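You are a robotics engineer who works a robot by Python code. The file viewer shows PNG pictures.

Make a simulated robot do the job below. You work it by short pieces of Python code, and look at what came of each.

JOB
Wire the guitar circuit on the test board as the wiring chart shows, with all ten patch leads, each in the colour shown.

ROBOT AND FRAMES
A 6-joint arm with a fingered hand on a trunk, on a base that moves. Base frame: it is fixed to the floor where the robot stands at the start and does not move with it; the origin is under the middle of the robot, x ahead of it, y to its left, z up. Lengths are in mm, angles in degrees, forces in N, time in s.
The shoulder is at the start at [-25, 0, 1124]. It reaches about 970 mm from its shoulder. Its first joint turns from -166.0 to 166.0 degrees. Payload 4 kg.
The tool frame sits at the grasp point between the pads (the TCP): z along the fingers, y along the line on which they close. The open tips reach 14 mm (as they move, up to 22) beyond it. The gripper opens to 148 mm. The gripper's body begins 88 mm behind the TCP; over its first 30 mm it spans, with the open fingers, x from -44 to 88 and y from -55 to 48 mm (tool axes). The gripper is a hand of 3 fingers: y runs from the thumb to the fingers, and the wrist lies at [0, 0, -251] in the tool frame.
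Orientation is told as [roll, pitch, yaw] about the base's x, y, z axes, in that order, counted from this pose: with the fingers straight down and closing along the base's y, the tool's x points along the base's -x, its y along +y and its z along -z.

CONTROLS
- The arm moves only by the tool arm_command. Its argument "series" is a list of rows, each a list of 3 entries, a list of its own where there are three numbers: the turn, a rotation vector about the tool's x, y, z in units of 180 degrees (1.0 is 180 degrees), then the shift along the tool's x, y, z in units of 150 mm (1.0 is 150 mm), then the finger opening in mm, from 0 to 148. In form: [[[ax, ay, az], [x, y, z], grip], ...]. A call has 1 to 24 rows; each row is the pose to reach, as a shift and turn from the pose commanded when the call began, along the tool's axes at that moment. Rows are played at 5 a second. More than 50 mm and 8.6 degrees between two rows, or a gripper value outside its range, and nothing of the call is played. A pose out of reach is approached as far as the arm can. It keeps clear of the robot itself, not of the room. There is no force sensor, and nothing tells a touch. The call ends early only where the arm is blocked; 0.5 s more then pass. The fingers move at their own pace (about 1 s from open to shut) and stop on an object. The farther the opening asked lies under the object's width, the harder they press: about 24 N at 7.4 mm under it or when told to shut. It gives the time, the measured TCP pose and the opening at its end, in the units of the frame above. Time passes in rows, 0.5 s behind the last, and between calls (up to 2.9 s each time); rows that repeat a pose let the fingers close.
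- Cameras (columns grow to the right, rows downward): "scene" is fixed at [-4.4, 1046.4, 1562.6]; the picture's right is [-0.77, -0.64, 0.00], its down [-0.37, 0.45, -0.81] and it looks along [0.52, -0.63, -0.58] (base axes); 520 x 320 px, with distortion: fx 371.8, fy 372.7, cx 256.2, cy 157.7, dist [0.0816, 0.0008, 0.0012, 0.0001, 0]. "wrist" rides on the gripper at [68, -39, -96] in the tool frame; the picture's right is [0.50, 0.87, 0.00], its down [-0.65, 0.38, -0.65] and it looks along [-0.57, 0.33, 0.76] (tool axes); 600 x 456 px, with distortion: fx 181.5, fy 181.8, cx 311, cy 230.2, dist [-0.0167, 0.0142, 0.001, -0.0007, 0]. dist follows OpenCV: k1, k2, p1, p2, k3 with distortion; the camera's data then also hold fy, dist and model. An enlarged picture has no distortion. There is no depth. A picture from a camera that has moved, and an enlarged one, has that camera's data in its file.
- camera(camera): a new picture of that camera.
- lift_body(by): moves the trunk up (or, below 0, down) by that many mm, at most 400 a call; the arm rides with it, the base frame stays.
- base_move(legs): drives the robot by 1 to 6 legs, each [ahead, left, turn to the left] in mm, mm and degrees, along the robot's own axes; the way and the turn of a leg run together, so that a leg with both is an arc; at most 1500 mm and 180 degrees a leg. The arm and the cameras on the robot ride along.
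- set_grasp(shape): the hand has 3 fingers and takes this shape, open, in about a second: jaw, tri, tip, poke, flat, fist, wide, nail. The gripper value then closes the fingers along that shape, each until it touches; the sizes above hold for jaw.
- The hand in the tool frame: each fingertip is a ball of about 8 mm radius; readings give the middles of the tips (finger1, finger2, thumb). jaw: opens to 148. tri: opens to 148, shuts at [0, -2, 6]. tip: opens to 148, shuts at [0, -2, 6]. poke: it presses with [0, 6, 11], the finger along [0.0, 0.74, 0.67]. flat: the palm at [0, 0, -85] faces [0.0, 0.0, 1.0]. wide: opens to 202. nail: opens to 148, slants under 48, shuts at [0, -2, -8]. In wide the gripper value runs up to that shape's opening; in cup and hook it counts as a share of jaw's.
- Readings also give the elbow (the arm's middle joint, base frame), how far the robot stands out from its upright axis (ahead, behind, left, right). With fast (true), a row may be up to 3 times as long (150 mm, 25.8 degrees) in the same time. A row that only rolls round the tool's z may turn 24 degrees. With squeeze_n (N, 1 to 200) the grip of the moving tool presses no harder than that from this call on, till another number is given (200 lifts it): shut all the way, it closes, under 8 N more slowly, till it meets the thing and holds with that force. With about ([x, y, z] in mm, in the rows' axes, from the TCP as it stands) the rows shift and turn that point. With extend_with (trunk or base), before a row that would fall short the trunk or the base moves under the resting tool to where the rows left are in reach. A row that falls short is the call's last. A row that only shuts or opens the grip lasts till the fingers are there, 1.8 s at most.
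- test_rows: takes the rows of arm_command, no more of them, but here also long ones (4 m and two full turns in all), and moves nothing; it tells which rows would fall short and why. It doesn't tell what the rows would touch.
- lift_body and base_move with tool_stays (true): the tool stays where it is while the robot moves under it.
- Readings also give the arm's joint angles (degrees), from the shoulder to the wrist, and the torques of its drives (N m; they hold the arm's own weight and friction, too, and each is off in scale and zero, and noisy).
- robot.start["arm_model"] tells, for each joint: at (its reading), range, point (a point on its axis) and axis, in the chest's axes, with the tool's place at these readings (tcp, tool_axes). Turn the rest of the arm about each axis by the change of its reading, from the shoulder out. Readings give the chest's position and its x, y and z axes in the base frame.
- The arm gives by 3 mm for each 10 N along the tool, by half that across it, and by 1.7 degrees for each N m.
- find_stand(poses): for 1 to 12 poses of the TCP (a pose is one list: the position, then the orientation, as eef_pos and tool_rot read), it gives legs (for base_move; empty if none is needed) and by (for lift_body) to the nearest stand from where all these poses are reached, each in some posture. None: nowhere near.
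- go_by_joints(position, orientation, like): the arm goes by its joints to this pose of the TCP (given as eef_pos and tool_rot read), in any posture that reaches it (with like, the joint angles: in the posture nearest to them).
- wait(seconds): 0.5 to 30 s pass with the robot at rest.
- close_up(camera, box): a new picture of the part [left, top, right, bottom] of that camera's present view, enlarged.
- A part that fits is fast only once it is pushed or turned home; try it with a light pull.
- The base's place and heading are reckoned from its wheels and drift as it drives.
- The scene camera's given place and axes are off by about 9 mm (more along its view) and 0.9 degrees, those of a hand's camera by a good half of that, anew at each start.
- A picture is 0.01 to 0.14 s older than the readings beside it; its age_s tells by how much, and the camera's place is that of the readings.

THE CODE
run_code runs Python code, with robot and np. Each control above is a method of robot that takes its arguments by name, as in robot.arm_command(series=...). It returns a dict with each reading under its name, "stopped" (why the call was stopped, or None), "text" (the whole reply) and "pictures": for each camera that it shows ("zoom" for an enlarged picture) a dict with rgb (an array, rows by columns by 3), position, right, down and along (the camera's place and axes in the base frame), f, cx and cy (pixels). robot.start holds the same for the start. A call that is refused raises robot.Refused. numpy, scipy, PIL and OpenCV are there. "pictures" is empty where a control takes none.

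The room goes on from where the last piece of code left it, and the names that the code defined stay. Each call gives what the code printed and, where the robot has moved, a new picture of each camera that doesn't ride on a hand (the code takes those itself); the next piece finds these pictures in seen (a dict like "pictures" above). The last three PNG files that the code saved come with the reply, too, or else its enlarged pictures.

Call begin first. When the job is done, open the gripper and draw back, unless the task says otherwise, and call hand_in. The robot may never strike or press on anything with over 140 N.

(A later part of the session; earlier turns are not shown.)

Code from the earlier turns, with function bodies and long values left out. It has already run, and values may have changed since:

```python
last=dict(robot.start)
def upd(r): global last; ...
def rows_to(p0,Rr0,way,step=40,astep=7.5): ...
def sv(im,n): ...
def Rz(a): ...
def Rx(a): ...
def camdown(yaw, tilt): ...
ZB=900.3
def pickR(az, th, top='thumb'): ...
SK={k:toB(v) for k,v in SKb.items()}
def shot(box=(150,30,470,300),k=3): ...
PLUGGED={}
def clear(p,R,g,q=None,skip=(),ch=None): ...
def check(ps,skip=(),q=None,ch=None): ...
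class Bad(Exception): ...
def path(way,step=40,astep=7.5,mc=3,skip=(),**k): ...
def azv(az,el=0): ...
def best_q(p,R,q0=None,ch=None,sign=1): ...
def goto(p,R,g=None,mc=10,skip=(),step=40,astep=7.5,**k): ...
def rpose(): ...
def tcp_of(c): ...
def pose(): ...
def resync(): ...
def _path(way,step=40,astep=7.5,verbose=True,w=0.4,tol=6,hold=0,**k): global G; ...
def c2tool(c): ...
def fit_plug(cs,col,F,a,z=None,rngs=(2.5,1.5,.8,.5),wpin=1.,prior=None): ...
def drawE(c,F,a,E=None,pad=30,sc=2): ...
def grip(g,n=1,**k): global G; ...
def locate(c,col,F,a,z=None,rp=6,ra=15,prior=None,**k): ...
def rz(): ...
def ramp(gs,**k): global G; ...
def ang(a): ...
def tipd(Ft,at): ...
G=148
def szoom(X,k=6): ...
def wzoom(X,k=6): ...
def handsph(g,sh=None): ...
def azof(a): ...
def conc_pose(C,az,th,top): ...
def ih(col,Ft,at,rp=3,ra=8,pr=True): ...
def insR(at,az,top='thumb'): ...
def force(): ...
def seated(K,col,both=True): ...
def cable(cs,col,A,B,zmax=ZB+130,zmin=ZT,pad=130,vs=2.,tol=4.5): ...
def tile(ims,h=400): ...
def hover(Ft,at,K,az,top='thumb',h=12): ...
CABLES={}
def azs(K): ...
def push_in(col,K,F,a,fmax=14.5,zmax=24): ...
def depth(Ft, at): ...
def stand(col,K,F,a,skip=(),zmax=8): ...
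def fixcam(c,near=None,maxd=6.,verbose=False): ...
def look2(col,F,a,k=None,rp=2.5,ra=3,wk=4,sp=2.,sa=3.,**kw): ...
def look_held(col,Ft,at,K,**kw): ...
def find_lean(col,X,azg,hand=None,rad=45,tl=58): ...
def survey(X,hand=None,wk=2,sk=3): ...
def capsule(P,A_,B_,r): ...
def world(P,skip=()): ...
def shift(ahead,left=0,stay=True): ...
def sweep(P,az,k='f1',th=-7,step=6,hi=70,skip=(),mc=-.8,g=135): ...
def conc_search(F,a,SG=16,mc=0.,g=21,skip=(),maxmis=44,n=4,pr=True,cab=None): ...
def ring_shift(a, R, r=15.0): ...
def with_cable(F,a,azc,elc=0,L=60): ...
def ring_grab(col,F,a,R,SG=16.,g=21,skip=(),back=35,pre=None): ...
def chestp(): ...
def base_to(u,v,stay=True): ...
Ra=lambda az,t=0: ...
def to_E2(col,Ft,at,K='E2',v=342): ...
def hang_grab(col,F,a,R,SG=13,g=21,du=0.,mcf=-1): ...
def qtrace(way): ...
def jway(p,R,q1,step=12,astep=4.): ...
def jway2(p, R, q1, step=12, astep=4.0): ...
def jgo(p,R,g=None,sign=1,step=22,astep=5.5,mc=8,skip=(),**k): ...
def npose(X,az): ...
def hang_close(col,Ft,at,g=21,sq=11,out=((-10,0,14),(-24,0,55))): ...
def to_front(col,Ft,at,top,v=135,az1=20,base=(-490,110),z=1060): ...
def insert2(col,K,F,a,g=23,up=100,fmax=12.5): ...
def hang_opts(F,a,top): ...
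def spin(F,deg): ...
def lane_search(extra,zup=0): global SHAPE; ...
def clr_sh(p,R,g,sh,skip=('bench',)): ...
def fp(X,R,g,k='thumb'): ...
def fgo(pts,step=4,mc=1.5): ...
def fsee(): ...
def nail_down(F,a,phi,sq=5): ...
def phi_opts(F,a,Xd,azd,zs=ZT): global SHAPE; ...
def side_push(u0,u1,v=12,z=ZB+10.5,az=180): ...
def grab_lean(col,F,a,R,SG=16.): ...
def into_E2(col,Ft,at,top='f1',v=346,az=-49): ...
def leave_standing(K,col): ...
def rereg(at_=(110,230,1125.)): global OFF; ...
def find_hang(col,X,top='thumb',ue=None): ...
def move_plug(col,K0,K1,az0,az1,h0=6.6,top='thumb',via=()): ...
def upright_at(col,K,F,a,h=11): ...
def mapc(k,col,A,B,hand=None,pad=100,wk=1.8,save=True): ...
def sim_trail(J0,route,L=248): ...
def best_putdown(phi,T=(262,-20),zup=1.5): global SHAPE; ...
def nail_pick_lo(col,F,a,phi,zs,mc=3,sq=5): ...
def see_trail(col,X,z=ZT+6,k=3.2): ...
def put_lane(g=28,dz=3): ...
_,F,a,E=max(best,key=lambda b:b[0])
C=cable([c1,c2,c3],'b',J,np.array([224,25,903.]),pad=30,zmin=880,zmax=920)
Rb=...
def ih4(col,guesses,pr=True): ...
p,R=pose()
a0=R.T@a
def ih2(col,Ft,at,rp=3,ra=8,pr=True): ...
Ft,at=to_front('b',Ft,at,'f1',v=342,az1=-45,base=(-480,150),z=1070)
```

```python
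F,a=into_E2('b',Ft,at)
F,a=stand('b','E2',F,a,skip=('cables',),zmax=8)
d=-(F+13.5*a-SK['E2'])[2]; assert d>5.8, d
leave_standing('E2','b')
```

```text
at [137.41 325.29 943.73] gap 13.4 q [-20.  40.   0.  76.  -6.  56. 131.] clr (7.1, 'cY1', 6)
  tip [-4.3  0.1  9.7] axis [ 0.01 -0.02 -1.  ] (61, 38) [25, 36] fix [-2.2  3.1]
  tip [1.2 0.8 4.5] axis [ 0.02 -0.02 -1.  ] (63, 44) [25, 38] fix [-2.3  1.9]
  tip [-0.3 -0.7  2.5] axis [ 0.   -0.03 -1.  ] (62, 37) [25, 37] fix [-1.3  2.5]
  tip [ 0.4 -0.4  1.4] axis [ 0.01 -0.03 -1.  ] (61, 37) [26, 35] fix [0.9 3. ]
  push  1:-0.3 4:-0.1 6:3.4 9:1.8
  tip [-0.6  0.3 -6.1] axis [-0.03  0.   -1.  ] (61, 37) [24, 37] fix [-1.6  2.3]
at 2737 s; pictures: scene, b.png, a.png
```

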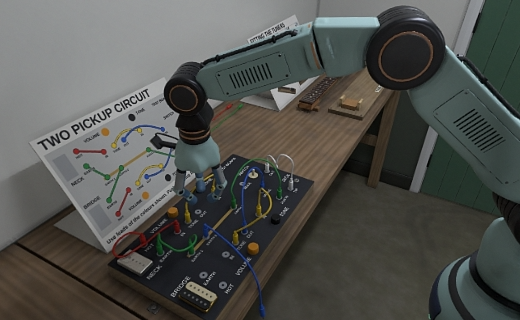

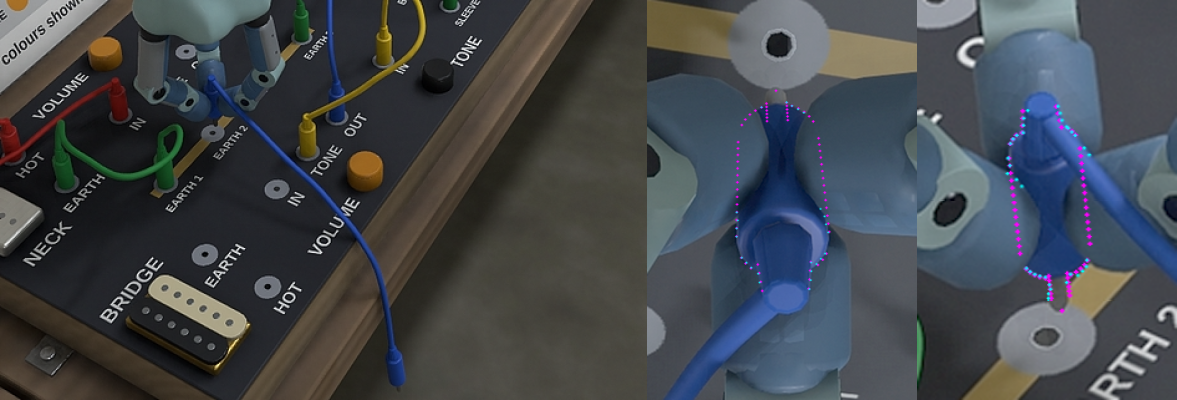

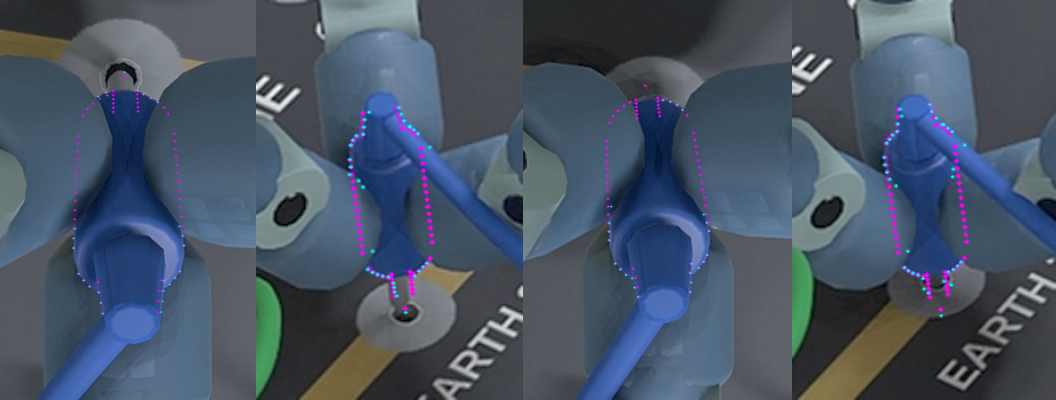

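```python
p,R=pose(); path([(p+[-40,0,70],R)],w=0,verbose=False,mc=2)
goto(np.array([20,320,1120.]),camdown(0,8),60,verbose=False,mc=3)
base_to(-545,250); rereg((60,300,1125.)); goto(np.array([-45,340,1075.]),pickR(180,-8,'thumb'),40,verbose=False)
F,a=find_hang('b',[-30,350,775],top='thumb'); hang_opts(F,a,'thumb')
```

```text
base None [-113.2, 459.8, 8.9] chest [-543.  251. 1127.] tcp [  20.  320. 1122.]
  disc [ 0.19  1.71  0.91  0.17 -0.09  0.23 10.  ]
  disc [ 0.05  0.16  0.91  0.13 -0.08 -0.   11.5 ]
  scene ray [-30. 352. 764.] 5.6
  tri [-30.1 353.6 767. ] [0.9, 0.9]
  F [-34.68 357.2  766.38] az 174 tilt 11 (108, 78)
-15 0 [-15.  40.   0. 118. -82.   6.  95.] True [(-9.9, 'bench', 6)] [(3.1, 'bench', 5)] 26
-15 -12 [-21.  42.   0. 114. -72.  20.  88.] True [(-10.2, 'bench', 16)] [(1.8, 'bench', 6)] 29
-15 -20 [-25.  44.   0. 111. -69.  29.  86.] True [(-10.5, 'bench', 16)] [(1.1, 'bench', 6)] 33
-20 0 [ -16.   39.    0.  121. -138.   10.  151.] True [(-5.2, 'bench', 6)] [(9.9, 'bench', 3)] 31
-20 -12 [-22.  41.   0. 118. -95.  21. 111.] True [(-5.5, 'bench', 15)] [(9.7, 'bench', 3)] 33
-20 -20 [-26.  44.   0. 115. -85.  29. 102.] True [(-6.0, 'bench', 15)] [(9.2, 'bench', 3)] 37
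-25 0 [ -17.   40.    0.  125. -152.   18.  166.] True [(-0.5, 'bench', 5)] [(15.7, 'bench', 0)] 36
-25 -12 [ -23.   42.    0.  121. -114.   24.  131.] True [(-1.6, 'bench', 15)] [(15.3, 'bench', 10)] 38
-25 -20 [ -27.   44.    0.  118. -100.   31.  118.] True [(-2.1, 'bench', 15)] [(14.8, 'bench', 10)] 41
-30 0 None True [(3.3, 'bench', 5)] [(20.1, 'bench', 0)] 41
-30 -12 [ -24.   43.    0.  125. -127.   30.  145.] True [(2.5, 'bench', 15)] [(19.5, 'bench', 10)] 42
-30 -20 [ -27.   45.    0.  122. -112.   35.  130.] True [(0.8, 'bench', 14)] [(18.9, 'bench', 10)] 45
at 2753 s; pictures: scene, a.png
```

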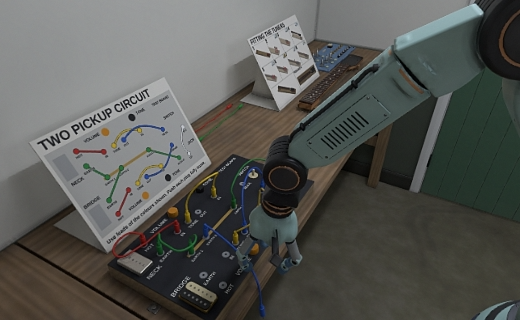

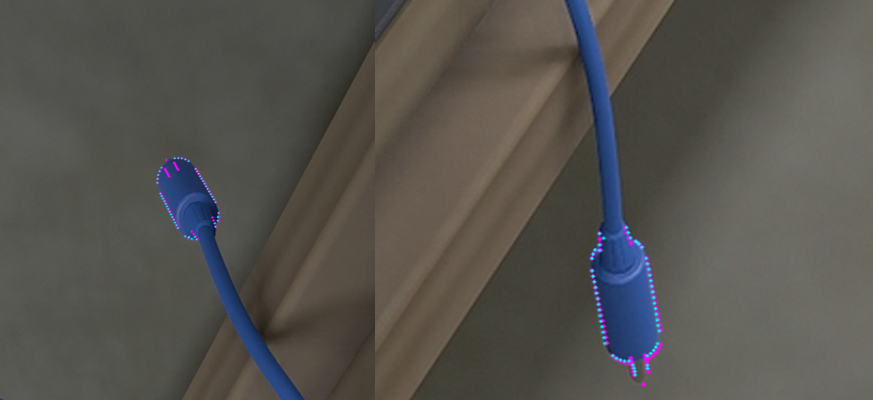

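```python
def hang_grab(col,F,a,R,SG=13,g=21,du=0.,mcf=-1):
    z=R[:,2]; P=lambda F,a:F-a*SG+ring_shift(a,R)-z*6+[du,0,0]; p=P(F,a); ims=[]
    goto(np.array([p[0]-50,p[1],935.]),pose()[1],30,verbose=False)
    goto(p-z*75+[-8,0,10],R,g,astep=6,mc=4,verbose=False); path([(p-z*48,R)],step=12,hold=2,w=.6,mc=0,verbose=False)
    for bk in (20,0):
        c=wzoom(F-a*15,4); vd=(F-c['position'])/np.linalg.norm(F-c['position']); F0,a0=F.copy(),a.copy()
        F,a=locate([c],col,F,a,rp=3,ra=3,prior=lambda F_,a_:list((a_-a0)/.04)+[((F_-F0)@vd)/1.5]); print('  look',(F-F0).round(1),a.round(2),fit_plug.info); ims.append(drawE(c,F,a,fit_plug.E[0],pad=130))
        if np.linalg.norm(F-F0)>7: sv(tile(ims,400),'a.png'); raise Bad('moved')
        p=P(F,a)+.8*(pose()[0]-tcp_of(c)[0]); f0=force()
        path([(p-z*bk,R)],step=8 if bk else 5,hold=2,w=0,mc=mcf,verbose=False)
    print('  clr',clear(p,R,g)[:1],'contact',round(force()-f0,1),(rpose()[0]-p).round(1))
    Ft,at=R.T@(F-p),R.T@a
    c=c2tool(shot((260,162,360,238),6)); Ft,at=locate(c,col,Ft,at,rp=3,ra=5); t=np.array(last['fingertips'])
    print('  ',Ft.round(1),at.round(2),'s',((t-Ft)@at).round(1),'d',tipd(Ft,at),fit_plug.info); ims.append(drawE(c,Ft,at,fit_plug.E[0],pad=200))
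    sv(tile(ims,380),'a.png'); return Ft,at
Ft,at=hang_grab('b',F,a,Rx(-6)@pickR(180,-27.5,'thumb'),SG=14,g=20,du=-1,mcf=-1.5)
```

```text
look [-1.1  3.5  6. ] [-0.16  0.01 -0.99] (55, 54)
Traceback (most recent call last):
  File "code369", line 16, in <module>
    Ft,at=hang_grab('b',F,a,Rx(-6)@pickR(180,-27.5,'thumb'),SG=14,g=20,du=-1,mcf=-1.5)
          ~~~~~~~~~^^^^^^^^^^^^^^^^^^^^^^^^^^^^^^^^^^^^^^^^^^^^^^^^^^^^^^^^^^^^^^^^^^^
  File "code369", line 8, in hang_grab
    if np.linalg.norm(F-F0)>7: sv(tile(ims,400),'a.png'); raise Bad('moved')
                                                          ^^^^^^^^^^^^^^^^^^
Bad: moved
at 2757 s; pictures: scene, a.png
```

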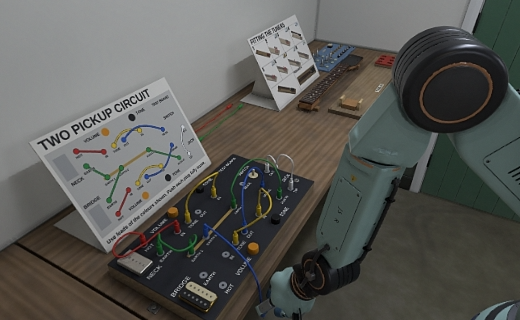

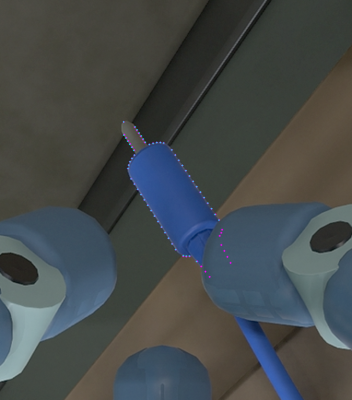

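```python
def hang_grab2(col,F,a,R,SG=13,g=21,du=0.,mcf=-1,lim=10):
    z=R[:,2]; P=lambda F,a:F-a*SG+ring_shift(a,R)-z*6+[du,0,0]; ims=[]
    for bk in (20,0):
        c=wzoom(F-a*15,4); vd=(F-c['position'])/np.linalg.norm(F-c['position']); F0,a0=F.copy(),a.copy()
        F,a=locate([c],col,F,a,rp=3,ra=3,prior=lambda F_,a_:list((a_-a0)/.04)+[((F_-F0)@vd)/1.5]); print('  look',(F-F0).round(1),a.round(2),fit_plug.info); ims.append(drawE(c,F,a,fit_plug.E[0],pad=130))
        if np.linalg.norm(F-F0)>lim or fit_plug.info[1]<30: sv(tile(ims,400),'a.png'); raise Bad('moved')
        p=P(F,a)+.8*(pose()[0]-tcp_of(c)[0]); f0=force()
        path([(p-z*bk,R)],step=8 if bk else 5,hold=2,w=0,mc=mcf,verbose=False)
    print('  clr',clear(p,R,g)[:1],'contact',round(force()-f0,1),(rpose()[0]-p).round(1))
    Ft,at=R.T@(F-p),R.T@a
    c=c2tool(shot((260,162,360,238),6)); Ft,at=locate(c,col,Ft,at,rp=3,ra=5); t=np.array(last['fingertips'])
    print('  ',Ft.round(1),at.round(2),'s',((t-Ft)@at).round(1),'d',tipd(Ft,at),fit_plug.info); ims.append(drawE(c,Ft,at,fit_plug.E[0],pad=200))
    sv(tile(ims,380),'a.png'); return Ft,at
def hang_grab(col,F,a,R,SG=13,g=21,du=0.,mcf=-1):
    z=R[:,2]; p=F-a*SG+ring_shift(a,R)-z*6+[du,0,0]
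    goto(np.array([p[0]-50,p[1],935.]),pose()[1],30,verbose=False)
    goto(p-z*75+[-8,0,10],R,g,astep=6,mc=4,verbose=False); path([(p-z*50,R)],step=12,hold=2,w=.6,mc=0,verbose=False)
    return hang_grab2(col,F,a,R,SG,g,du,mcf)
Ft,at=hang_grab2('b',F+[-1.1,3.5,6],np.array([-.16,.01,-.987]),pose()[1],SG=14,g=20,du=-1,mcf=-1.5)
```

```text
look [-0.1  0.1  0. ] [-0.16  0.01 -0.99] (55, 53)
  look [ 1.6 -1.9 -1.5] [-0.17  0.02 -0.99] (59, 53)
  clr [(2.3, 'bench', 14)] contact 0.4 [-2.1  0.9  0.7]
   [ 2.4 -5.8 19.4] [ 0.13 -0.6   0.79] s [-17.7 -22.2  -3.7] d [15.3 16.3 18.3] (63, 50)
at 2759 s; pictures: scene, a.png
```

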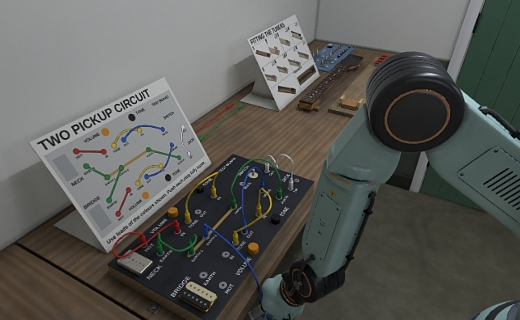

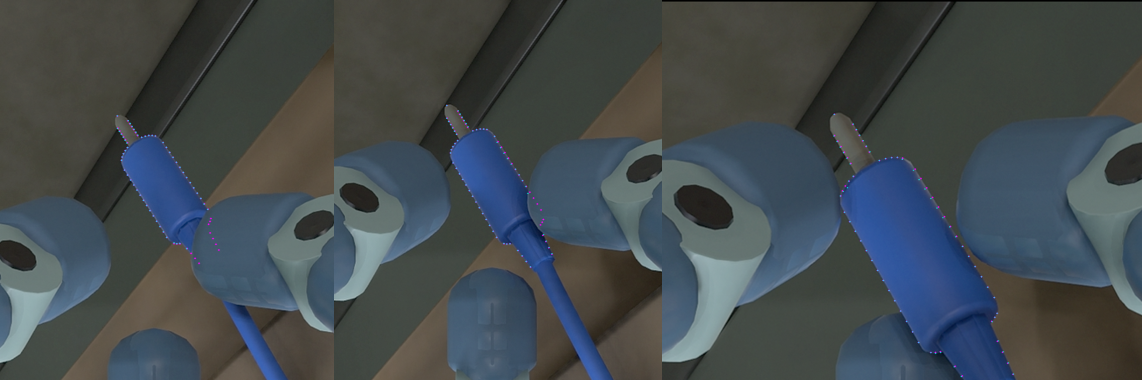

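```python
Ft,at=hang_close('b',Ft,at,g=20,sq=10)
for az in (-100,-85,-75,-60):
    ph,Rh=hover(Ft,at,'NVO',az,'thumb',h=12); print(az,clear(ph,Rh,8)[:3],clear(ph-[0,0,19],Rh,22)[:4])
print(azs('NVO'))
```

```text
[ 0.7 -5.8 19.5] [ 0.07 -0.47  0.88] ang 28.6 s [-17.1 -19.5  -9.5] d [13.8 11.  13.3] (42, 30) gap 15.5
   in [3.7, 7.0, 8.2] r [14.1 12.8 13. ] z [5.5 4.7 4.8] 15.5 2762.1
   [ 0.4 -5.1 19.9] [ 0.05 -0.43  0.9 ] ang 25.9 s [-18.9 -19.4 -11.9] d [12.  10.  12.5] (40, 31) gap 15.4
   in [2.8, 6.9, 7.3] r [12.5 11.6 11.2] z [3.6 4.1 3.8] 15.4 2765.1
-100 [(-4.3, 'cY1', 8), (-4.2, 'cB2', 35), (14.1, 'pNTI', 25)] [(-13.4, 'cB2', 35), (-11.5, 'cY1', 9), (0.1, 'pNTI', 26), (4.5, 'board', 20)]
-85 [(-8.3, 'cY1', 8), (9.1, 'cB2', 35), (11.5, 'pNTI', 25)] [(-13.3, 'cY1', 9), (-8.7, 'pNTI', 26), (-2.1, 'cG3', 34), (3.1, 'cB2', 35)]
-75 [(-10.8, 'cY1', 8), (10.8, 'cG3', 34), (14.6, 'pNTI', 25)] [(-8.2, 'cY1', 9), (-4.9, 'cG3', 35), (1.6, 'pNTI', 26), (4.5, 'board', 20)]
-60 [(-6.3, 'cY1', 7), (20.6, 'pNVT', 10), (24.4, 'pNTI', 25)] [(-8.2, 'cY1', 7), (4.5, 'board', 20), (13.5, 'pNVT', 10), (14.4, 'tN', 25)]
131.93164159114872
at 2765 s; pictures: scene, a.png
```

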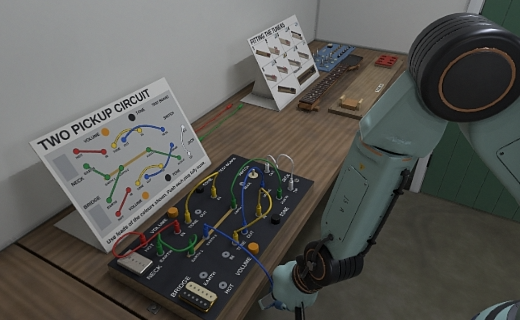

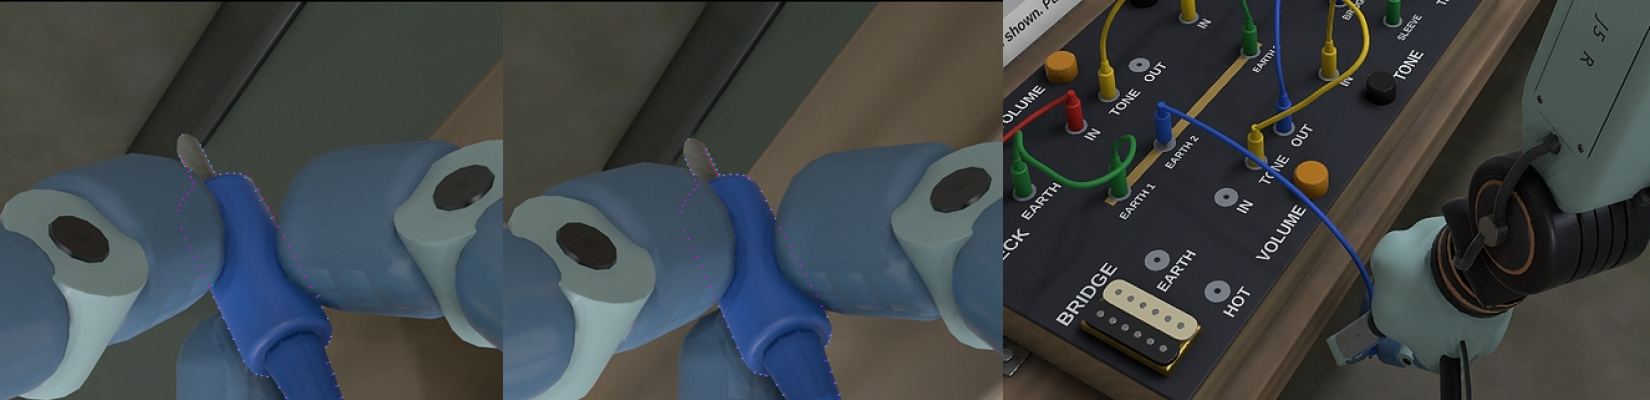

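```python
top='thumb'
way=[(np.array([-55,352,900.]),Rx(-22)@pickR(180,-24,top)),(np.array([-30,342,975.]),Rx(-22)@pickR(180,-6,top)),(np.array([20,325,1045.]),pickR(205,-5,top))]
qtrace(way); path(way,step=12,astep=4,w=0,mc=3); print(rz()); i0=szoom(np.array([80,300,1000.]),2.4)['rgb']
base_to(-385,200); Ft,at=ih2('b',Ft,at,rp=2,ra=5)
for az in (-75,-65,-55):
    ph,Rh=hover(Ft,at,'NVO',az,'thumb',h=12); print(az,clear(ph,Rh,8)[:3],clear(ph-[0,0,25],Rh,22)[:4])
ph,Rh=hover(Ft,at,'NVO',-62,top,h=12)
way=[(np.array([100,290,1080.]),insR(at,250,top)),(np.array([200,268,1080.]),Rh),(np.array([250,260,1050.]),Rh),(ph+[38,-4,30],Rh),(ph+[10,0,8],Rh),(ph,Rh)]
qtrace(way); print([check(rows_to(*pose(),[(w[0],w[1],G) for w in way[:k]],12,5))[1] for k in (2,3,4,6)],check(rows_to(*pose(),[(w[0],w[1],G) for w in way],12,5),('cables',))[1])
sv(tile([i0,ih4.im],420),'a.png')
```

```text
n 20 min q5 22.0 maxstep [ 2.  1.  0.  4. 12.  5. 13.] err 0.0 end [ -9.  19.   0.  94.   0.  54. -18.]
at [  20.  325. 1045.] gap 14.2 q [ -9.  19.   0.  94.   0.  55. -17.] clr (23.5, 'bench', 0)
('r', array([12.5, 11.6, 11.2]), 'z', array([3.6, 4.1, 3.8]), 14.2, 2769.7)
  base None [57.1, 440.2, 8.8] chest [-383.  201. 1127.] tcp [  23.  327. 1046.]
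   [ 0.3 -3.9 20.2] [ 0.03 -0.33  0.94] ang 19.4 s [-18.5 -18.7 -13.1] d [11.9 10.6 12.3] (34, 22) gap 14.2
-75 [(-9.8, 'cY1', 8), (20.1, 'pNTI', 25), (22.1, 'pNVT', 10)] [(-13.0, 'cY1', 9), (0.4, 'board', 20), (2.1, 'cG3', 35), (3.1, 'pNTI', 26)]
-65 [(-9.3, 'cY1', 8), (20.5, 'pNVT', 10), (25.2, 'pNTI', 25)] [(-8.1, 'cY1', 9), (0.4, 'board', 20), (11.5, 'cG3', 35), (13.5, 'pNVT', 11)]
-55 [(-5.1, 'cY1', 8), (18.6, 'pNVT', 11), (27.7, 'board', 20)] [(-7.3, 'cY1', 8), (0.4, 'board', 20), (10.0, 'pNVT', 12), (14.9, 'vN', 12)]
  n 39 min q5 43.0 maxstep [2. 2. 0. 4. 2. 3. 7.] err 0.2 end [   0.   38.    0.   81.   20.   63. -130.]
[(35.6, 'cY1', 20), (35.6, 'cY1', 20), (23.6, 'cY1', 6), (-8.1, 'cY1', 8)] (20.5, 'pNVT', 11)
at 2774 s; pictures: scene, a.png
```

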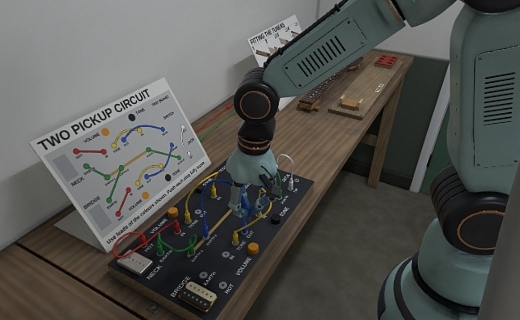

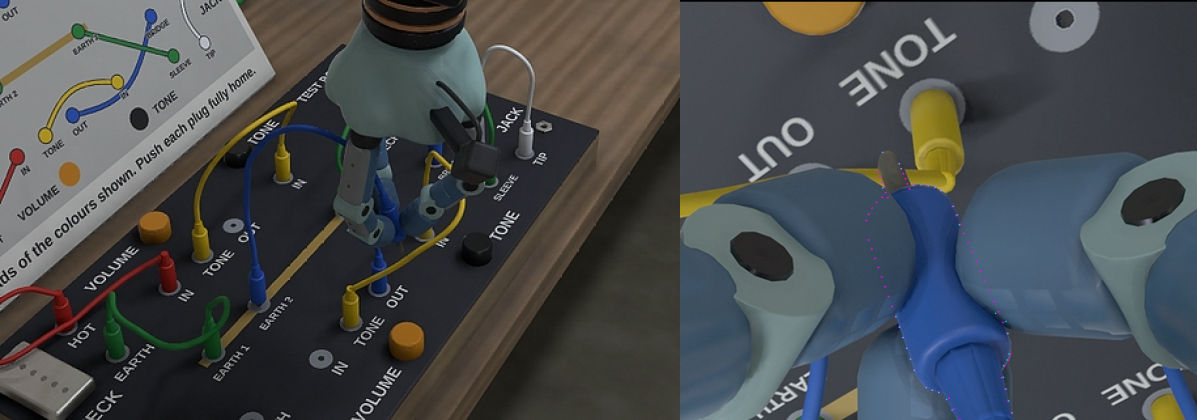

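```python
path(way[:3],step=11,astep=5,w=0,mc=2); i0=szoom(np.array([190,280,1000.]),3)['rgb']
path(way[3:],step=8,astep=5,hold=2,w=.6,mc=2,skip=('cY1',)); print(rz())
F,a=look_held('b',Ft,at,'NVO')
sv(tile([i0,szoom(np.array([190,280,950.]),3.5)['rgb']],380),'b.png')
sv(tile([drawE(look2.c,F,a,look2.E[0],pad=90),drawE(look2.s,F,a,look2.E[1],pad=60)],420),'a.png')
```

```text
at [ 250.  260. 1050.] gap 14.4 q [   1.   38.    0.   62.   18.   81. -124.] clr (35.6, 'cY1', 20)
at [210.57 263.87 947.17] gap 15.2 q [   0.   38.    0.   81.   20.   63. -130.] clr (20.5, 'pNVT', 11)
('r', array([11.9, 11.5, 11.2]), 'z', array([3.6, 4. , 3.8]), 15.2, 2783.9)
  tip [-1.5  1.  13.7] axis [-0.03  0.09 -1.  ] (83, 64) [36, 47] fix [-1.3  0.6]
at 2784 s; pictures: scene, b.png, a.png
```

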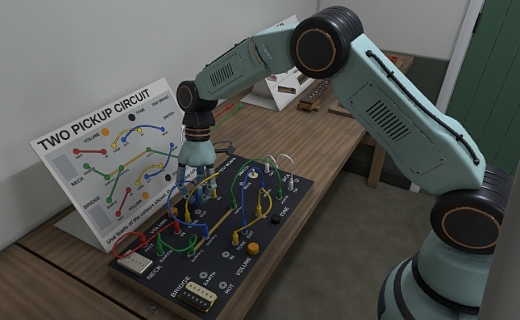

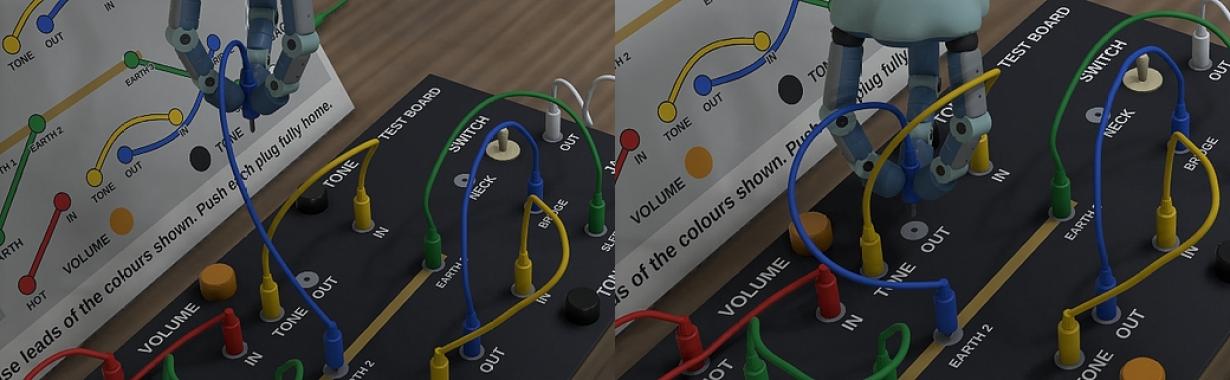

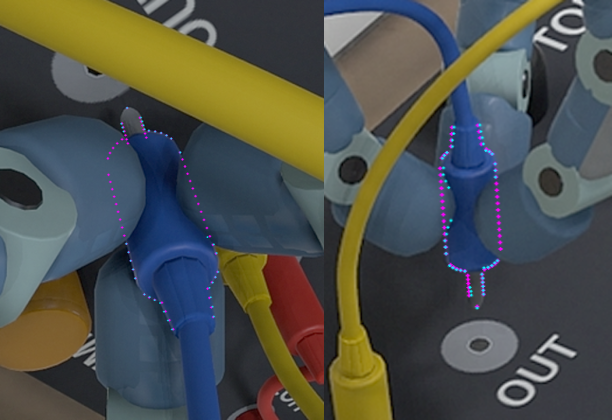

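```python
h=insert2('b','NVO',F,a,g=22,up=30) if False else None
F,a=stand('b','NVO',F,a,skip=('cables',),zmax=7); print(rz())
```

```text
tip [ 0.4 -0.7  3.8] axis [ 0.01  0.   -1.  ] (87, 47) [36, 51] fix [-2.3  1. ]
  tip [0.7 0.5 2.2] axis [ 0.01  0.02 -1.  ] (75, 50) [29, 46] fix [-1.4  0.4]
  tip [-0.4 -0.1  2.3] axis [ 0.    0.01 -1.  ] (71, 48) [22, 49] fix [-1.6  0.7]
  push  0:-0.8 3:1.0 5:2.9 8:3.3
  tip [-0.   0.1 -6.1] axis [ 0.02  0.01 -1.  ] (69, 49) [22, 47] fix [-0.6  1.1]
('r', array([11.9, 10.5, 11.6]), 'z', array([3.6, 4.3, 4.2]), 15.1, 2790.1)
at 2790 s; pictures: scene, a.png
```

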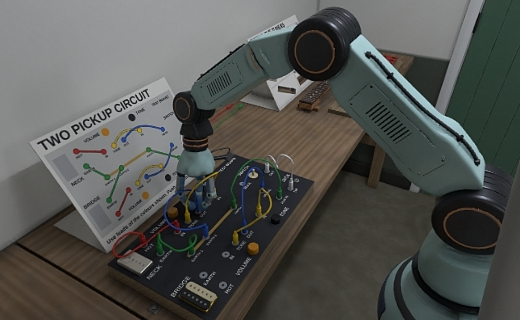

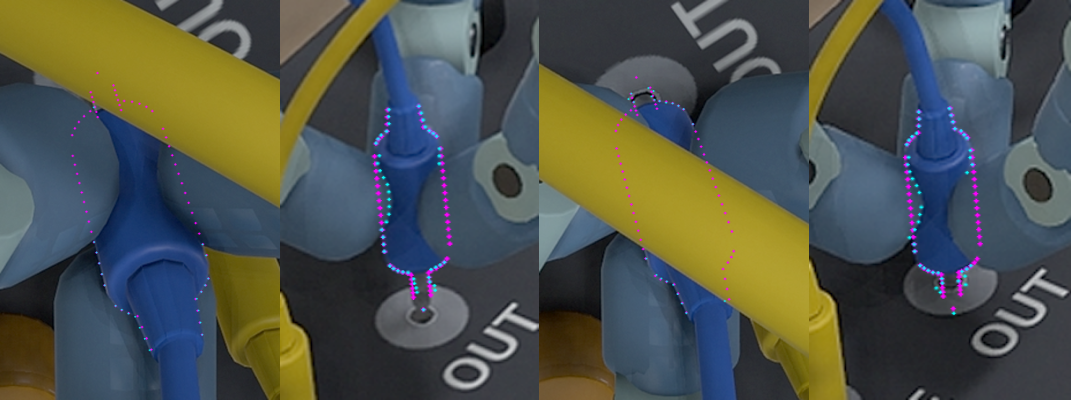

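```python
grip(4,3,squeeze_n=15); print(rz())
z,f=push_in('b','NVO',F,a,fmax=12.5,zmax=23); h=seated('NVO','b',both=False); i0=seated.im
assert h<1.0
ramp(list(np.linspace(13,22,8)),squeeze_n=5); p,R=pose()
for d in ([0,0,15],[2,0,35],[12,0,60],[16,0,100],[16,0,150]): _path([(p+d,R)],step=8,w=0,tol=10)
PLUGGED['NVO']='b'; seated('NVO','b')
sv(tile([i0,seated.im,szoom(np.array([180,280,950.]),3.3)['rgb']],380),'a.png')
```

```text
('r', array([11.3, 10.5, 11.6]), 'z', array([4.1, 4.3, 4.2]), 14.3, 2790.8)
  push  9:2.7 11:4.2 13:6.0 14:8.1 16:7.5 17:6.7 19:9.4 20:10.9 22:15.9
  seated NVO [ 0.02  0.01 -0.06] [-0. -0. -1.] (35, 22)
!! stop None err [  3.76   1.42 -14.04] 1.7
t: 2804.2
eef_pos: [594.1, 599.6, 997.7]
tool_rot: [13.3, -2.4, 37.8]
finger_gap: 21.1
shape: jaw
fingertips: [[14.8, 6.1, 5.1], [-15.6, 8.6, 4.9], [0.3, -19.6, 5.9]]
joint angles: [-2.1, 34.0, 0.0, 77.2, 13.9, 65.5, -123.6]
joint torques: [-0.24, -38.42, 0.38, -13.63, 1.44, 3.35, 0.3]
elbow: [304.6, 484.1, 1375.1]
joints allow a turn about the tool's z of: [290.0, -50.0]
trunk travel left (down, up): [-273.0, 44.0]
robot x, y, heading: [57.2, 440.2, 8.8]
stands out: [622.0, 278.0, 345.0, 260.0]
chest position: [3.1, 431.9, 1127.4]
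chest axes: [[0.9792, 0.1499, -0.1369], [-0.1513, 0.9885, -0.0002], [0.1353, 0.021, 0.9906]]
!! stop None err [-2.54  0.16 12.56] 1.5
t: 2806.3
eef_pos: [588.1, 597.3, 1074.3]
tool_rot: [14.2, 0.4, 36.8]
finger_gap: 21.5
shape: jaw
fingertips: [[14.5, 8.3, 6.0], [-15.9, 8.9, 6.4], [0.3, -19.6, 5.9]]
joint angles: [-2.2, 31.5, 0.0, 69.0, 12.5, 78.7, -119.1]
joint torques: [0.72, -21.22, 0.07, -8.02, 0.26, 0.33, -0.03]
elbow: [289.4, 482.0, 1389.1]
joints allow a turn about the tool's z of: [290.0, -50.0]
trunk travel left (down, up): [-273.0, 44.0]
robot x, y, heading: [57.1, 440.2, 8.8]
stands out: [625.0, 279.0, 345.0, 260.0]
chest position: [0.9, 430.9, 1126.8]
chest axes: [[0.9795, 0.15, -0.1343], [-0.1513, 0.9885, 0.0], [0.1327, 0.0203, 0.9909]]
  seated NVO [ 0.03  0.07 -0.24] [-0.  0. -1.] (102, 98)
at 2807 s; pictures: scene, a.png
```

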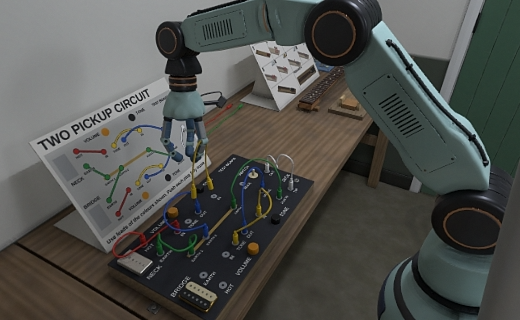

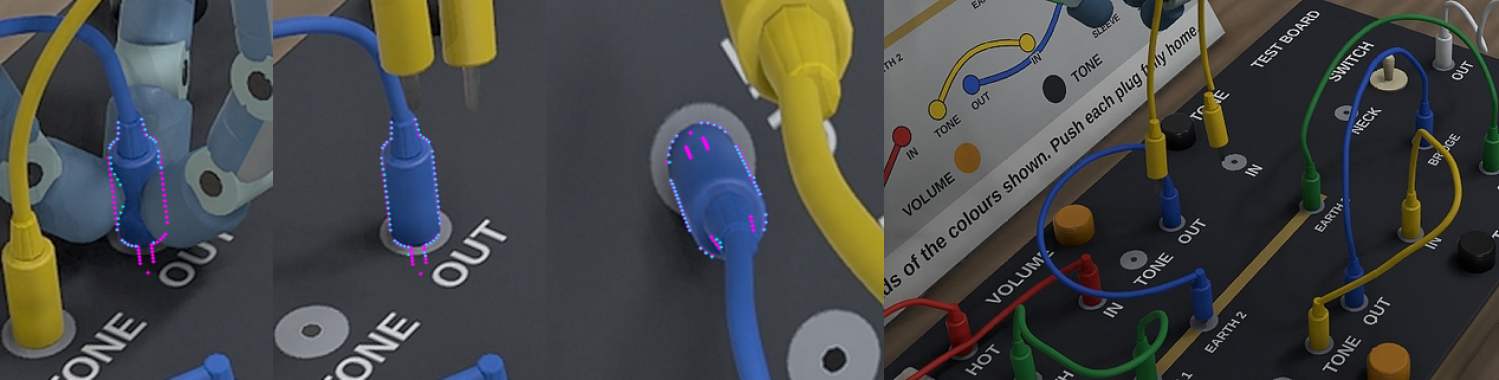

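```python
PLUGGED.pop('NTI'); PLUGGED.pop('NVT'); CABLES.pop('Y1'); resync(); upd(robot.wait(seconds=2))
p,R=pose(); print(p)
sv(tile([szoom(p+[-15,0,-20],3.2)['rgb'],szoom(p+[-25,0,45],6)['rgb'],robot.camera(camera='wrist')['pictures']['wrist']['rgb']],420),'a.png')
```

```text
[ 223.4   265.81 1074.92]
at 2812 s; pictures: scene, a.png
```

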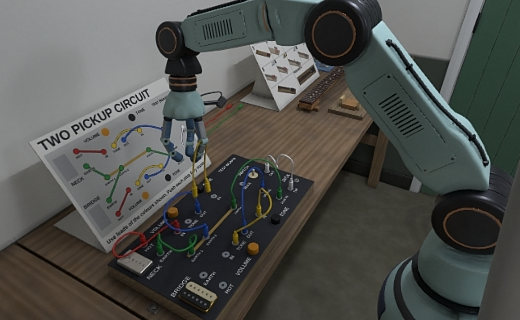

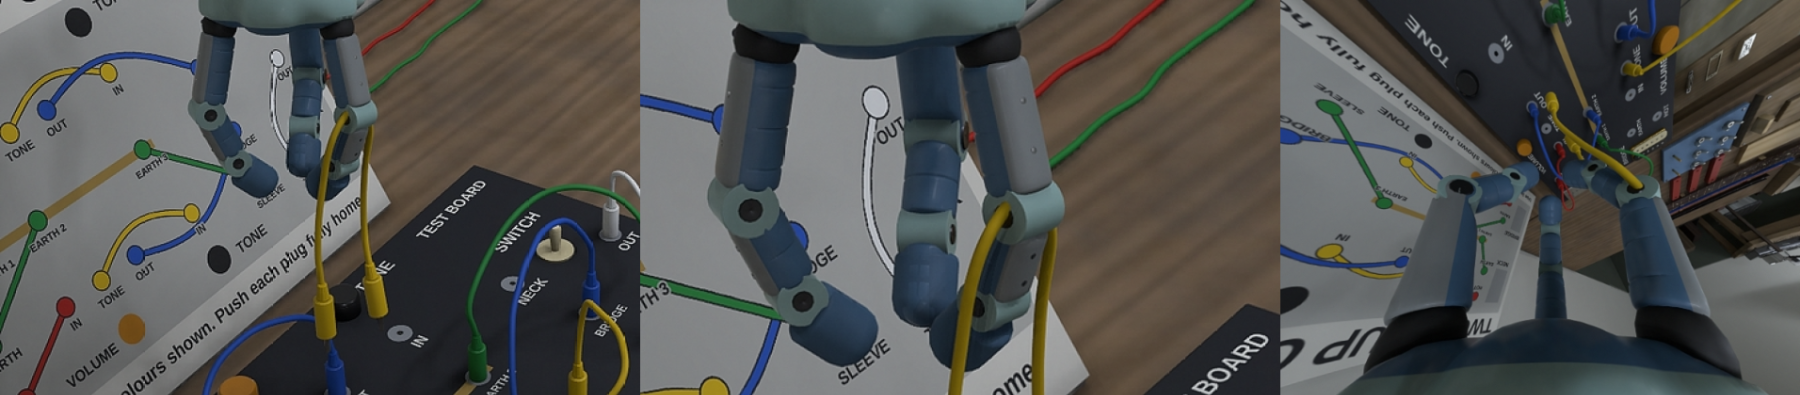

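```python
p,R=pose()
path([(p+[10,-10,30],R),(np.array([270,150,1105.]),R),(np.array([265,-30,1090.]),R),(np.array([240,-170,1030.]),R)],step=12,w=0,mc=5)
upd(robot.wait(seconds=1)); p,R=pose()
sv(tile([szoom(p+[-15,0,-40],3.5)['rgb'],robot.camera(camera='wrist')['pictures']['wrist']['rgb']],420),'a.png')
```

```text
Traceback (most recent call last):
  File "code377", line 2, in <module>
    path([(p+[10,-10,30],R),(np.array([270,150,1105.]),R),(np.array([265,-30,1090.]),R),(np.array([240,-170,1030.]),R)],step=12,w=0,mc=5)
    ~~~~^^^^^^^^^^^^^^^^^^^^^^^^^^^^^^^^^^^^^^^^^^^^^^^^^^^^^^^^^^^^^^^^^^^^^^^^^^^^^^^^^^^^^^^^^^^^^^^^^^^^^^^^^^^^^^^^^^^^^^^^^^^^^^^^^
  File "code22", line 74, in path
    if we>2 or worst[0]<mc or q[3]<12: raise Bad(f'refused: reach {we:.1f} clear {worst} jump {jump:.0f} q {q}')
                                       ^^^^^^^^^^^^^^^^^^^^^^^^^^^^^^^^^^^^^^^^^^^^^^^^^^^^^^^^^^^^^^^^^^^^^^^^^
Bad: refused: reach 43.0 clear (128.7, 'pNVO', 20) jump 9 q [  34.33   62.19    0.     20.69   10.06  102.37 -151.72]
at 2812 s; pictures: none, as the robot has not moved
```

```python
p,R=pose()
path([(p+[10,-10,30],R),(np.array([262,150,1100.]),R)],step=12,w=0,mc=5)
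base_to(-350,0)
path([(np.array([262,-30,1090.]),R),(np.array([240,-170,1040.]),R)],step=12,w=0,mc=5)
upd(robot.wait(seconds=1)); p,R=pose()
sv(tile([szoom(p+[-15,0,-40],3.5)['rgb'],robot.camera(camera='wrist')['pictures']['wrist']['rgb']],420),'a.png')
```

```text
at [ 262.  150. 1100.] gap 21.6 q [   9.   41.    0.   47.   12.   93. -127.] clr (128.7, 'pNVO', 20)
  base None [119.4, 248.5, 8.8] chest [-349.   -0. 1127.] tcp [ 264.  149. 1098.]
at [ 240. -170. 1040.] gap 21.9 q [  21.   38.    0.   65.   12.   82. -142.] clr (130.4, 'cG3', 0)
at 2830 s; pictures: scene, a.png
```

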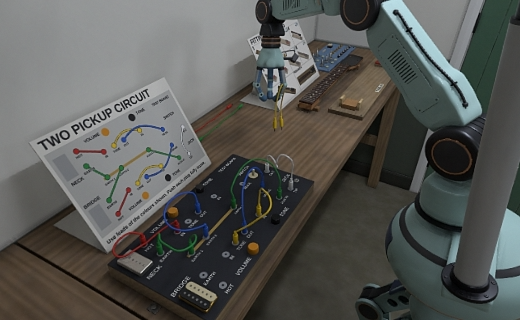

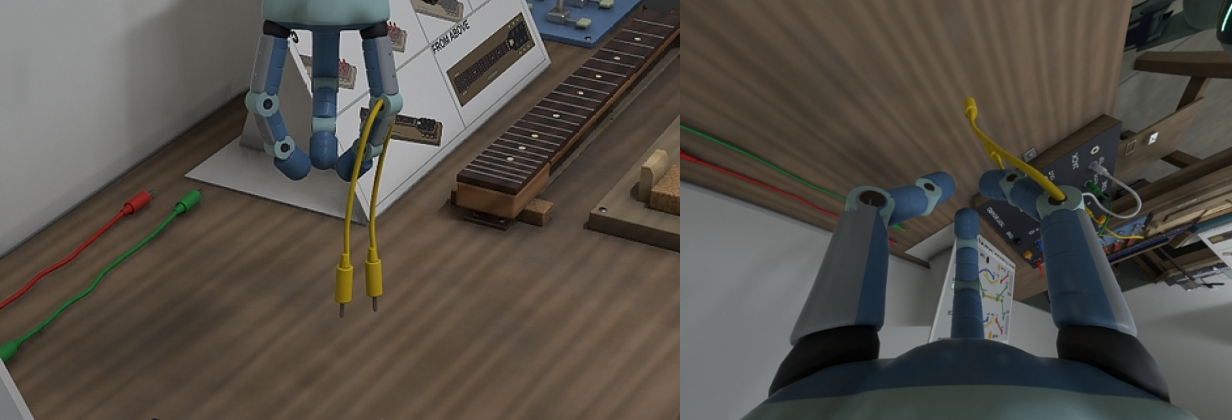

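```python
kn=azv(30)*49+[0,0,-40]
def kpose(X,az,th): R=pickR(az,th,'f1'); return np.array(X,float)-R@kn,R
p,R=pose(); print(p+R@kn)
way=[kpose((215,-180,1060),135,-5),kpose((225,-190,1040),90,-10)]
qtrace(way); path(way,step=8,astep=4,w=0,mc=5); upd(robot.wait(seconds=1)); ims=[szoom(np.array([225,-190,960.]),3.5)['rgb'][:,110:410]]
for th in (-35,-60):
    path([kpose((225,-190,1036),90,th)],step=8,astep=4,w=0,mc=5); upd(robot.wait(seconds=1)); ims.append(szoom(np.array([225,-190,960.]),3.5)['rgb'][:,110:410])
sv(tile(ims+[robot.camera(camera='wrist')['pictures']['wrist']['rgb']],400),'a.png')
```

```text
[ 196.22 -176.88 1085.14]
  n 24 min q5 57.0 maxstep [0. 1. 0. 1. 2. 2. 5.] err 0.2 end [ 20.  31.   0.  81.  -8.  57. -47.]
at [ 225.   -245.2  1009.12] gap 22.5 q [ 20.  31.   0.  82.  -8.  57. -47.] clr (131.1, 'bench', 0)
at [ 225.   -253.08 1031.34] gap 21.8 q [ 11.  28.   0.  89. -41.  55. -17.] clr (133.2, 'bench', 0)
at [ 225.   -249.14 1058.44] gap 22.3 q [  2.  31.   0.  94. -68.  68.   8.] clr (149.9, 'bench', 0)
at 2846 s; pictures: scene, a.png
```

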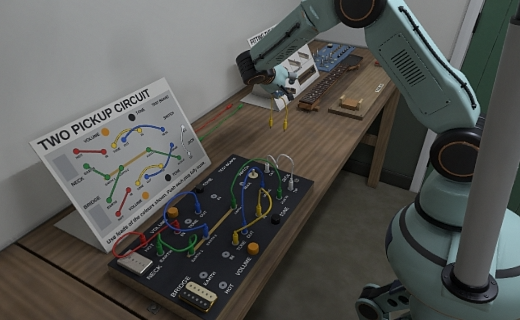

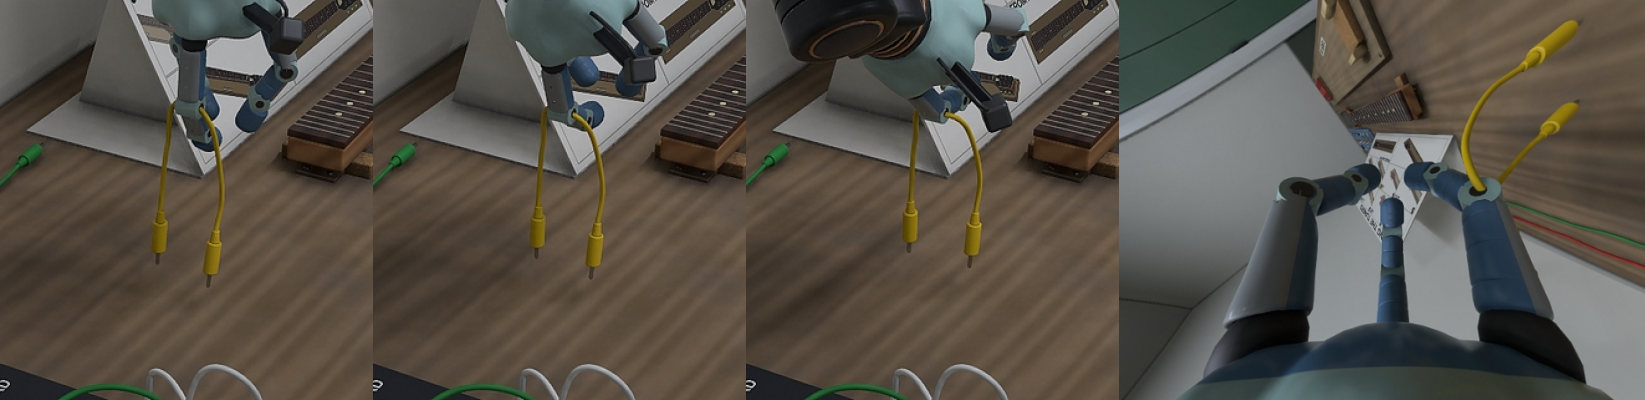

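```python
ims=[]
def snap(): ims.append(szoom(np.array([225,-190,970.]),3.2)['rgb'][:,100:420])
ramp([18,14,10,6,2,0,0,0],squeeze_n=8); upd(robot.wait(seconds=1)); snap(); print(last['fingertips'])
w0=robot.camera(camera='wrist')['pictures']['wrist']['rgb']
ramp(list(np.linspace(10,100,12))+[100]*2,squeeze_n=8); upd(robot.wait(seconds=1)); snap(); print(last['fingertips'])
sv(tile(ims+[w0,robot.camera(camera='wrist')['pictures']['wrist']['rgb']],380),'a.png')
```

```text
[[6.3, 4.2, 8.8], [-4.4, 5.1, 9.3], [-0.5, -4.9, 7.4]]
[[49.8, 28.5, 5.8], [-50.1, 28.6, 5.7], [0.1, -58.0, 6.2]]
at 2858 s; pictures: scene, a.png
```

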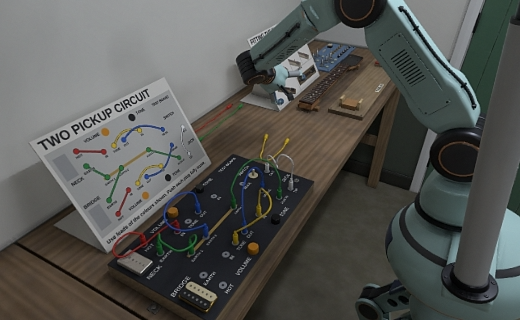

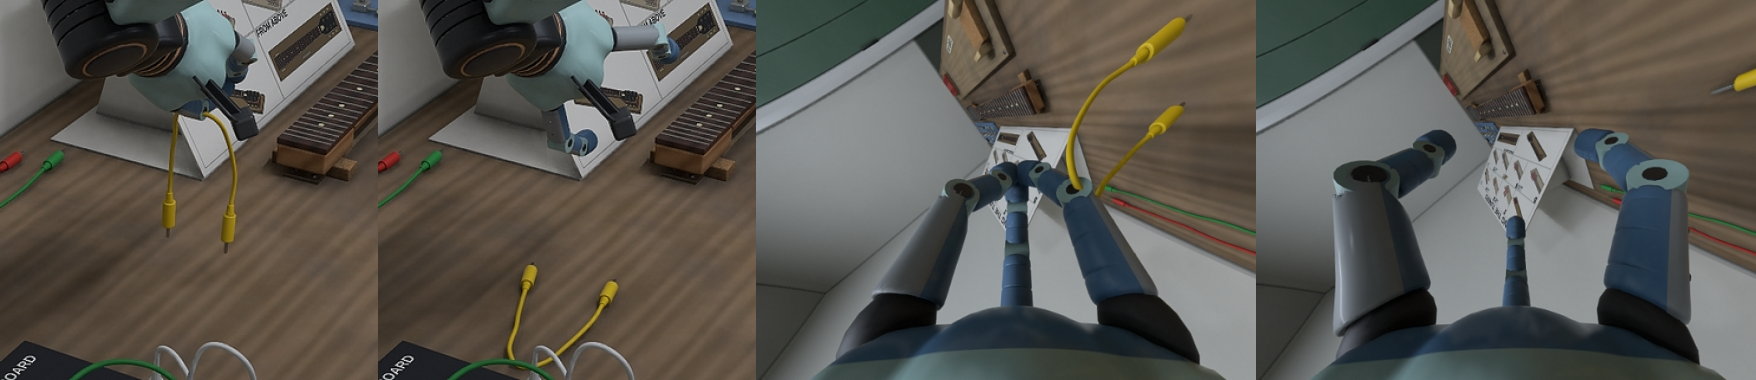

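```python
goto(np.array([225,-150,1130.]),camdown(0,8),135,verbose=False)
goto(np.array([200,100,1135.]),camdown(0,8),135,verbose=False)
base_to(-385,170); rereg((130,240,1130.))
goto(np.array([215,300,1125.]),camdown(0,0),135,hold=2,verbose=False)
X=np.array([185,310,950.]); cs=[fixcam(szoom(X,3.5),SK['NVT']),wzoom(X,1.8)]
C=cable(cs,'b',SK['NVO']+[0,0,37],SK['E2']+[0,0,43],pad=110,zmin=ZB+20,zmax=ZB+150); print(len(C)*5); print(C[::4].round().astype(int).tolist())
CABLES['tmp']=C[:-5]
def kn_clear(p,R,g,skip=()):
    S=handsph(g,'jaw')[[5,6,7,15,16,17,25,26,27]]; P=p+S[:,:3]@R.T; D=world(P,skip)
    return min((round(float((v-S[:,3]).min()),1),k) for k,v in D.items() if k[0]=='c' and not k.startswith('chart'))
for az in range(0,120,10):
    print(az,[x for x in clear(*conc_pose(SK['E2']+[0,0,25.5],az,0,'thumb'),24,None,('pE2',)) if x[1]!='board'][:2],'|',[x for x in clear(*conc_pose(SK['SWN']+[0,0,19],az,0,'thumb'),22,None,('ctmp','pE2')) if x[1]!='board'][:2], min(kn_clear(*conc_pose(SK['SWN']+[0,0,19+z],az,0,'thumb'),22,('ctmp',)) for z in range(0,100,5)))
CABLES.pop('tmp'); print(azs('SWN'))
sv(tile([cs[0]['rgb'],cs[1]['rgb']],420),'a.png')
```

```text
base None [58.6, 407.3, 9.1] chest [-385.  166. 1128.] tcp [ 202.   99. 1135.]
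  disc [-1.44  2.76  1.37  0.07 -0.06 -0.02 10.  ]
  disc [-0.22 -0.06  1.45  0.08 -0.12 -0.01 17.  ]
255
[[210, 268, 939], [213, 270, 958], [218, 283, 972], [223, 301, 979], [227, 320, 982], [226, 340, 984], [223, 358, 979], [218, 371, 967], [203, 380, 958], [185, 378, 949], [168, 368, 943], [155, 354, 942], [144, 337, 940]]
0 [(10.5, 'cG1', 16), (15.7, 'ctmp', 11)] | [(-5.6, 'cG3', 18), (10.8, 'switch', 3)] (-9.2, 'cG3')
10 [(12.7, 'ctmp', 21), (16.0, 'cG1', 16)] | [(-10.2, 'cG3', 18), (8.1, 'switch', 3)] (-11.9, 'cG3')
20 [(8.7, 'ctmp', 22), (22.7, 'pNVI', 24)] | [(-12.0, 'cG3', 18), (7.1, 'switch', 3)] (-10.8, 'cG3')
30 [(4.2, 'ctmp', 22), (24.8, 'pNVI', 24)] | [(-9.0, 'cG3', 18), (7.9, 'cB2', 17)] (-9.0, 'cG3')
40 [(-0.2, 'ctmp', 22), (28.8, 'pNVI', 24)] | [(-7.8, 'cG3', 18), (3.7, 'cB2', 17)] (-10.8, 'cG3')
50 [(-5.6, 'ctmp', 23), (23.5, 'pE1', 23)] | [(-5.0, 'cG3', 18), (1.9, 'cB2', 16)] (-11.8, 'cG3')
60 [(-9.1, 'ctmp', 23), (18.0, 'pE1', 23)] | [(-0.6, 'cG3', 18), (2.0, 'cB2', 16)] (-5.8, 'cG3')
70 [(-5.0, 'ctmp', 22), (13.0, 'pE1', 24)] | [(5.1, 'cG3', 18), (6.7, 'cB2', 16)] (1.5, 'cG3')
80 [(-1.1, 'ctmp', 22), (9.1, 'pE1', 24)] | [(11.8, 'cG3', 18), (13.9, 'cB2', 16)] (9.4, 'cG3')
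90 [(3.4, 'ctmp', 22), (7.7, 'pE1', 24)] | [(13.4, 'cG3', 27), (21.4, 'swbase', 10)] (12.6, 'cG3')
100 [(7.8, 'ctmp', 22), (9.1, 'pE1', 24)] | [(6.3, 'cG3', 27), (18.9, 'swbase', 10)] (4.4, 'cG3')
110 [(8.7, 'cG1', 26), (12.0, 'ctmp', 21)] | [(0.1, 'cG3', 28), (14.5, 'switch', 12)] (-3.2, 'cG3')
122.78149364151116
at 2869 s; pictures: scene, a.png
```

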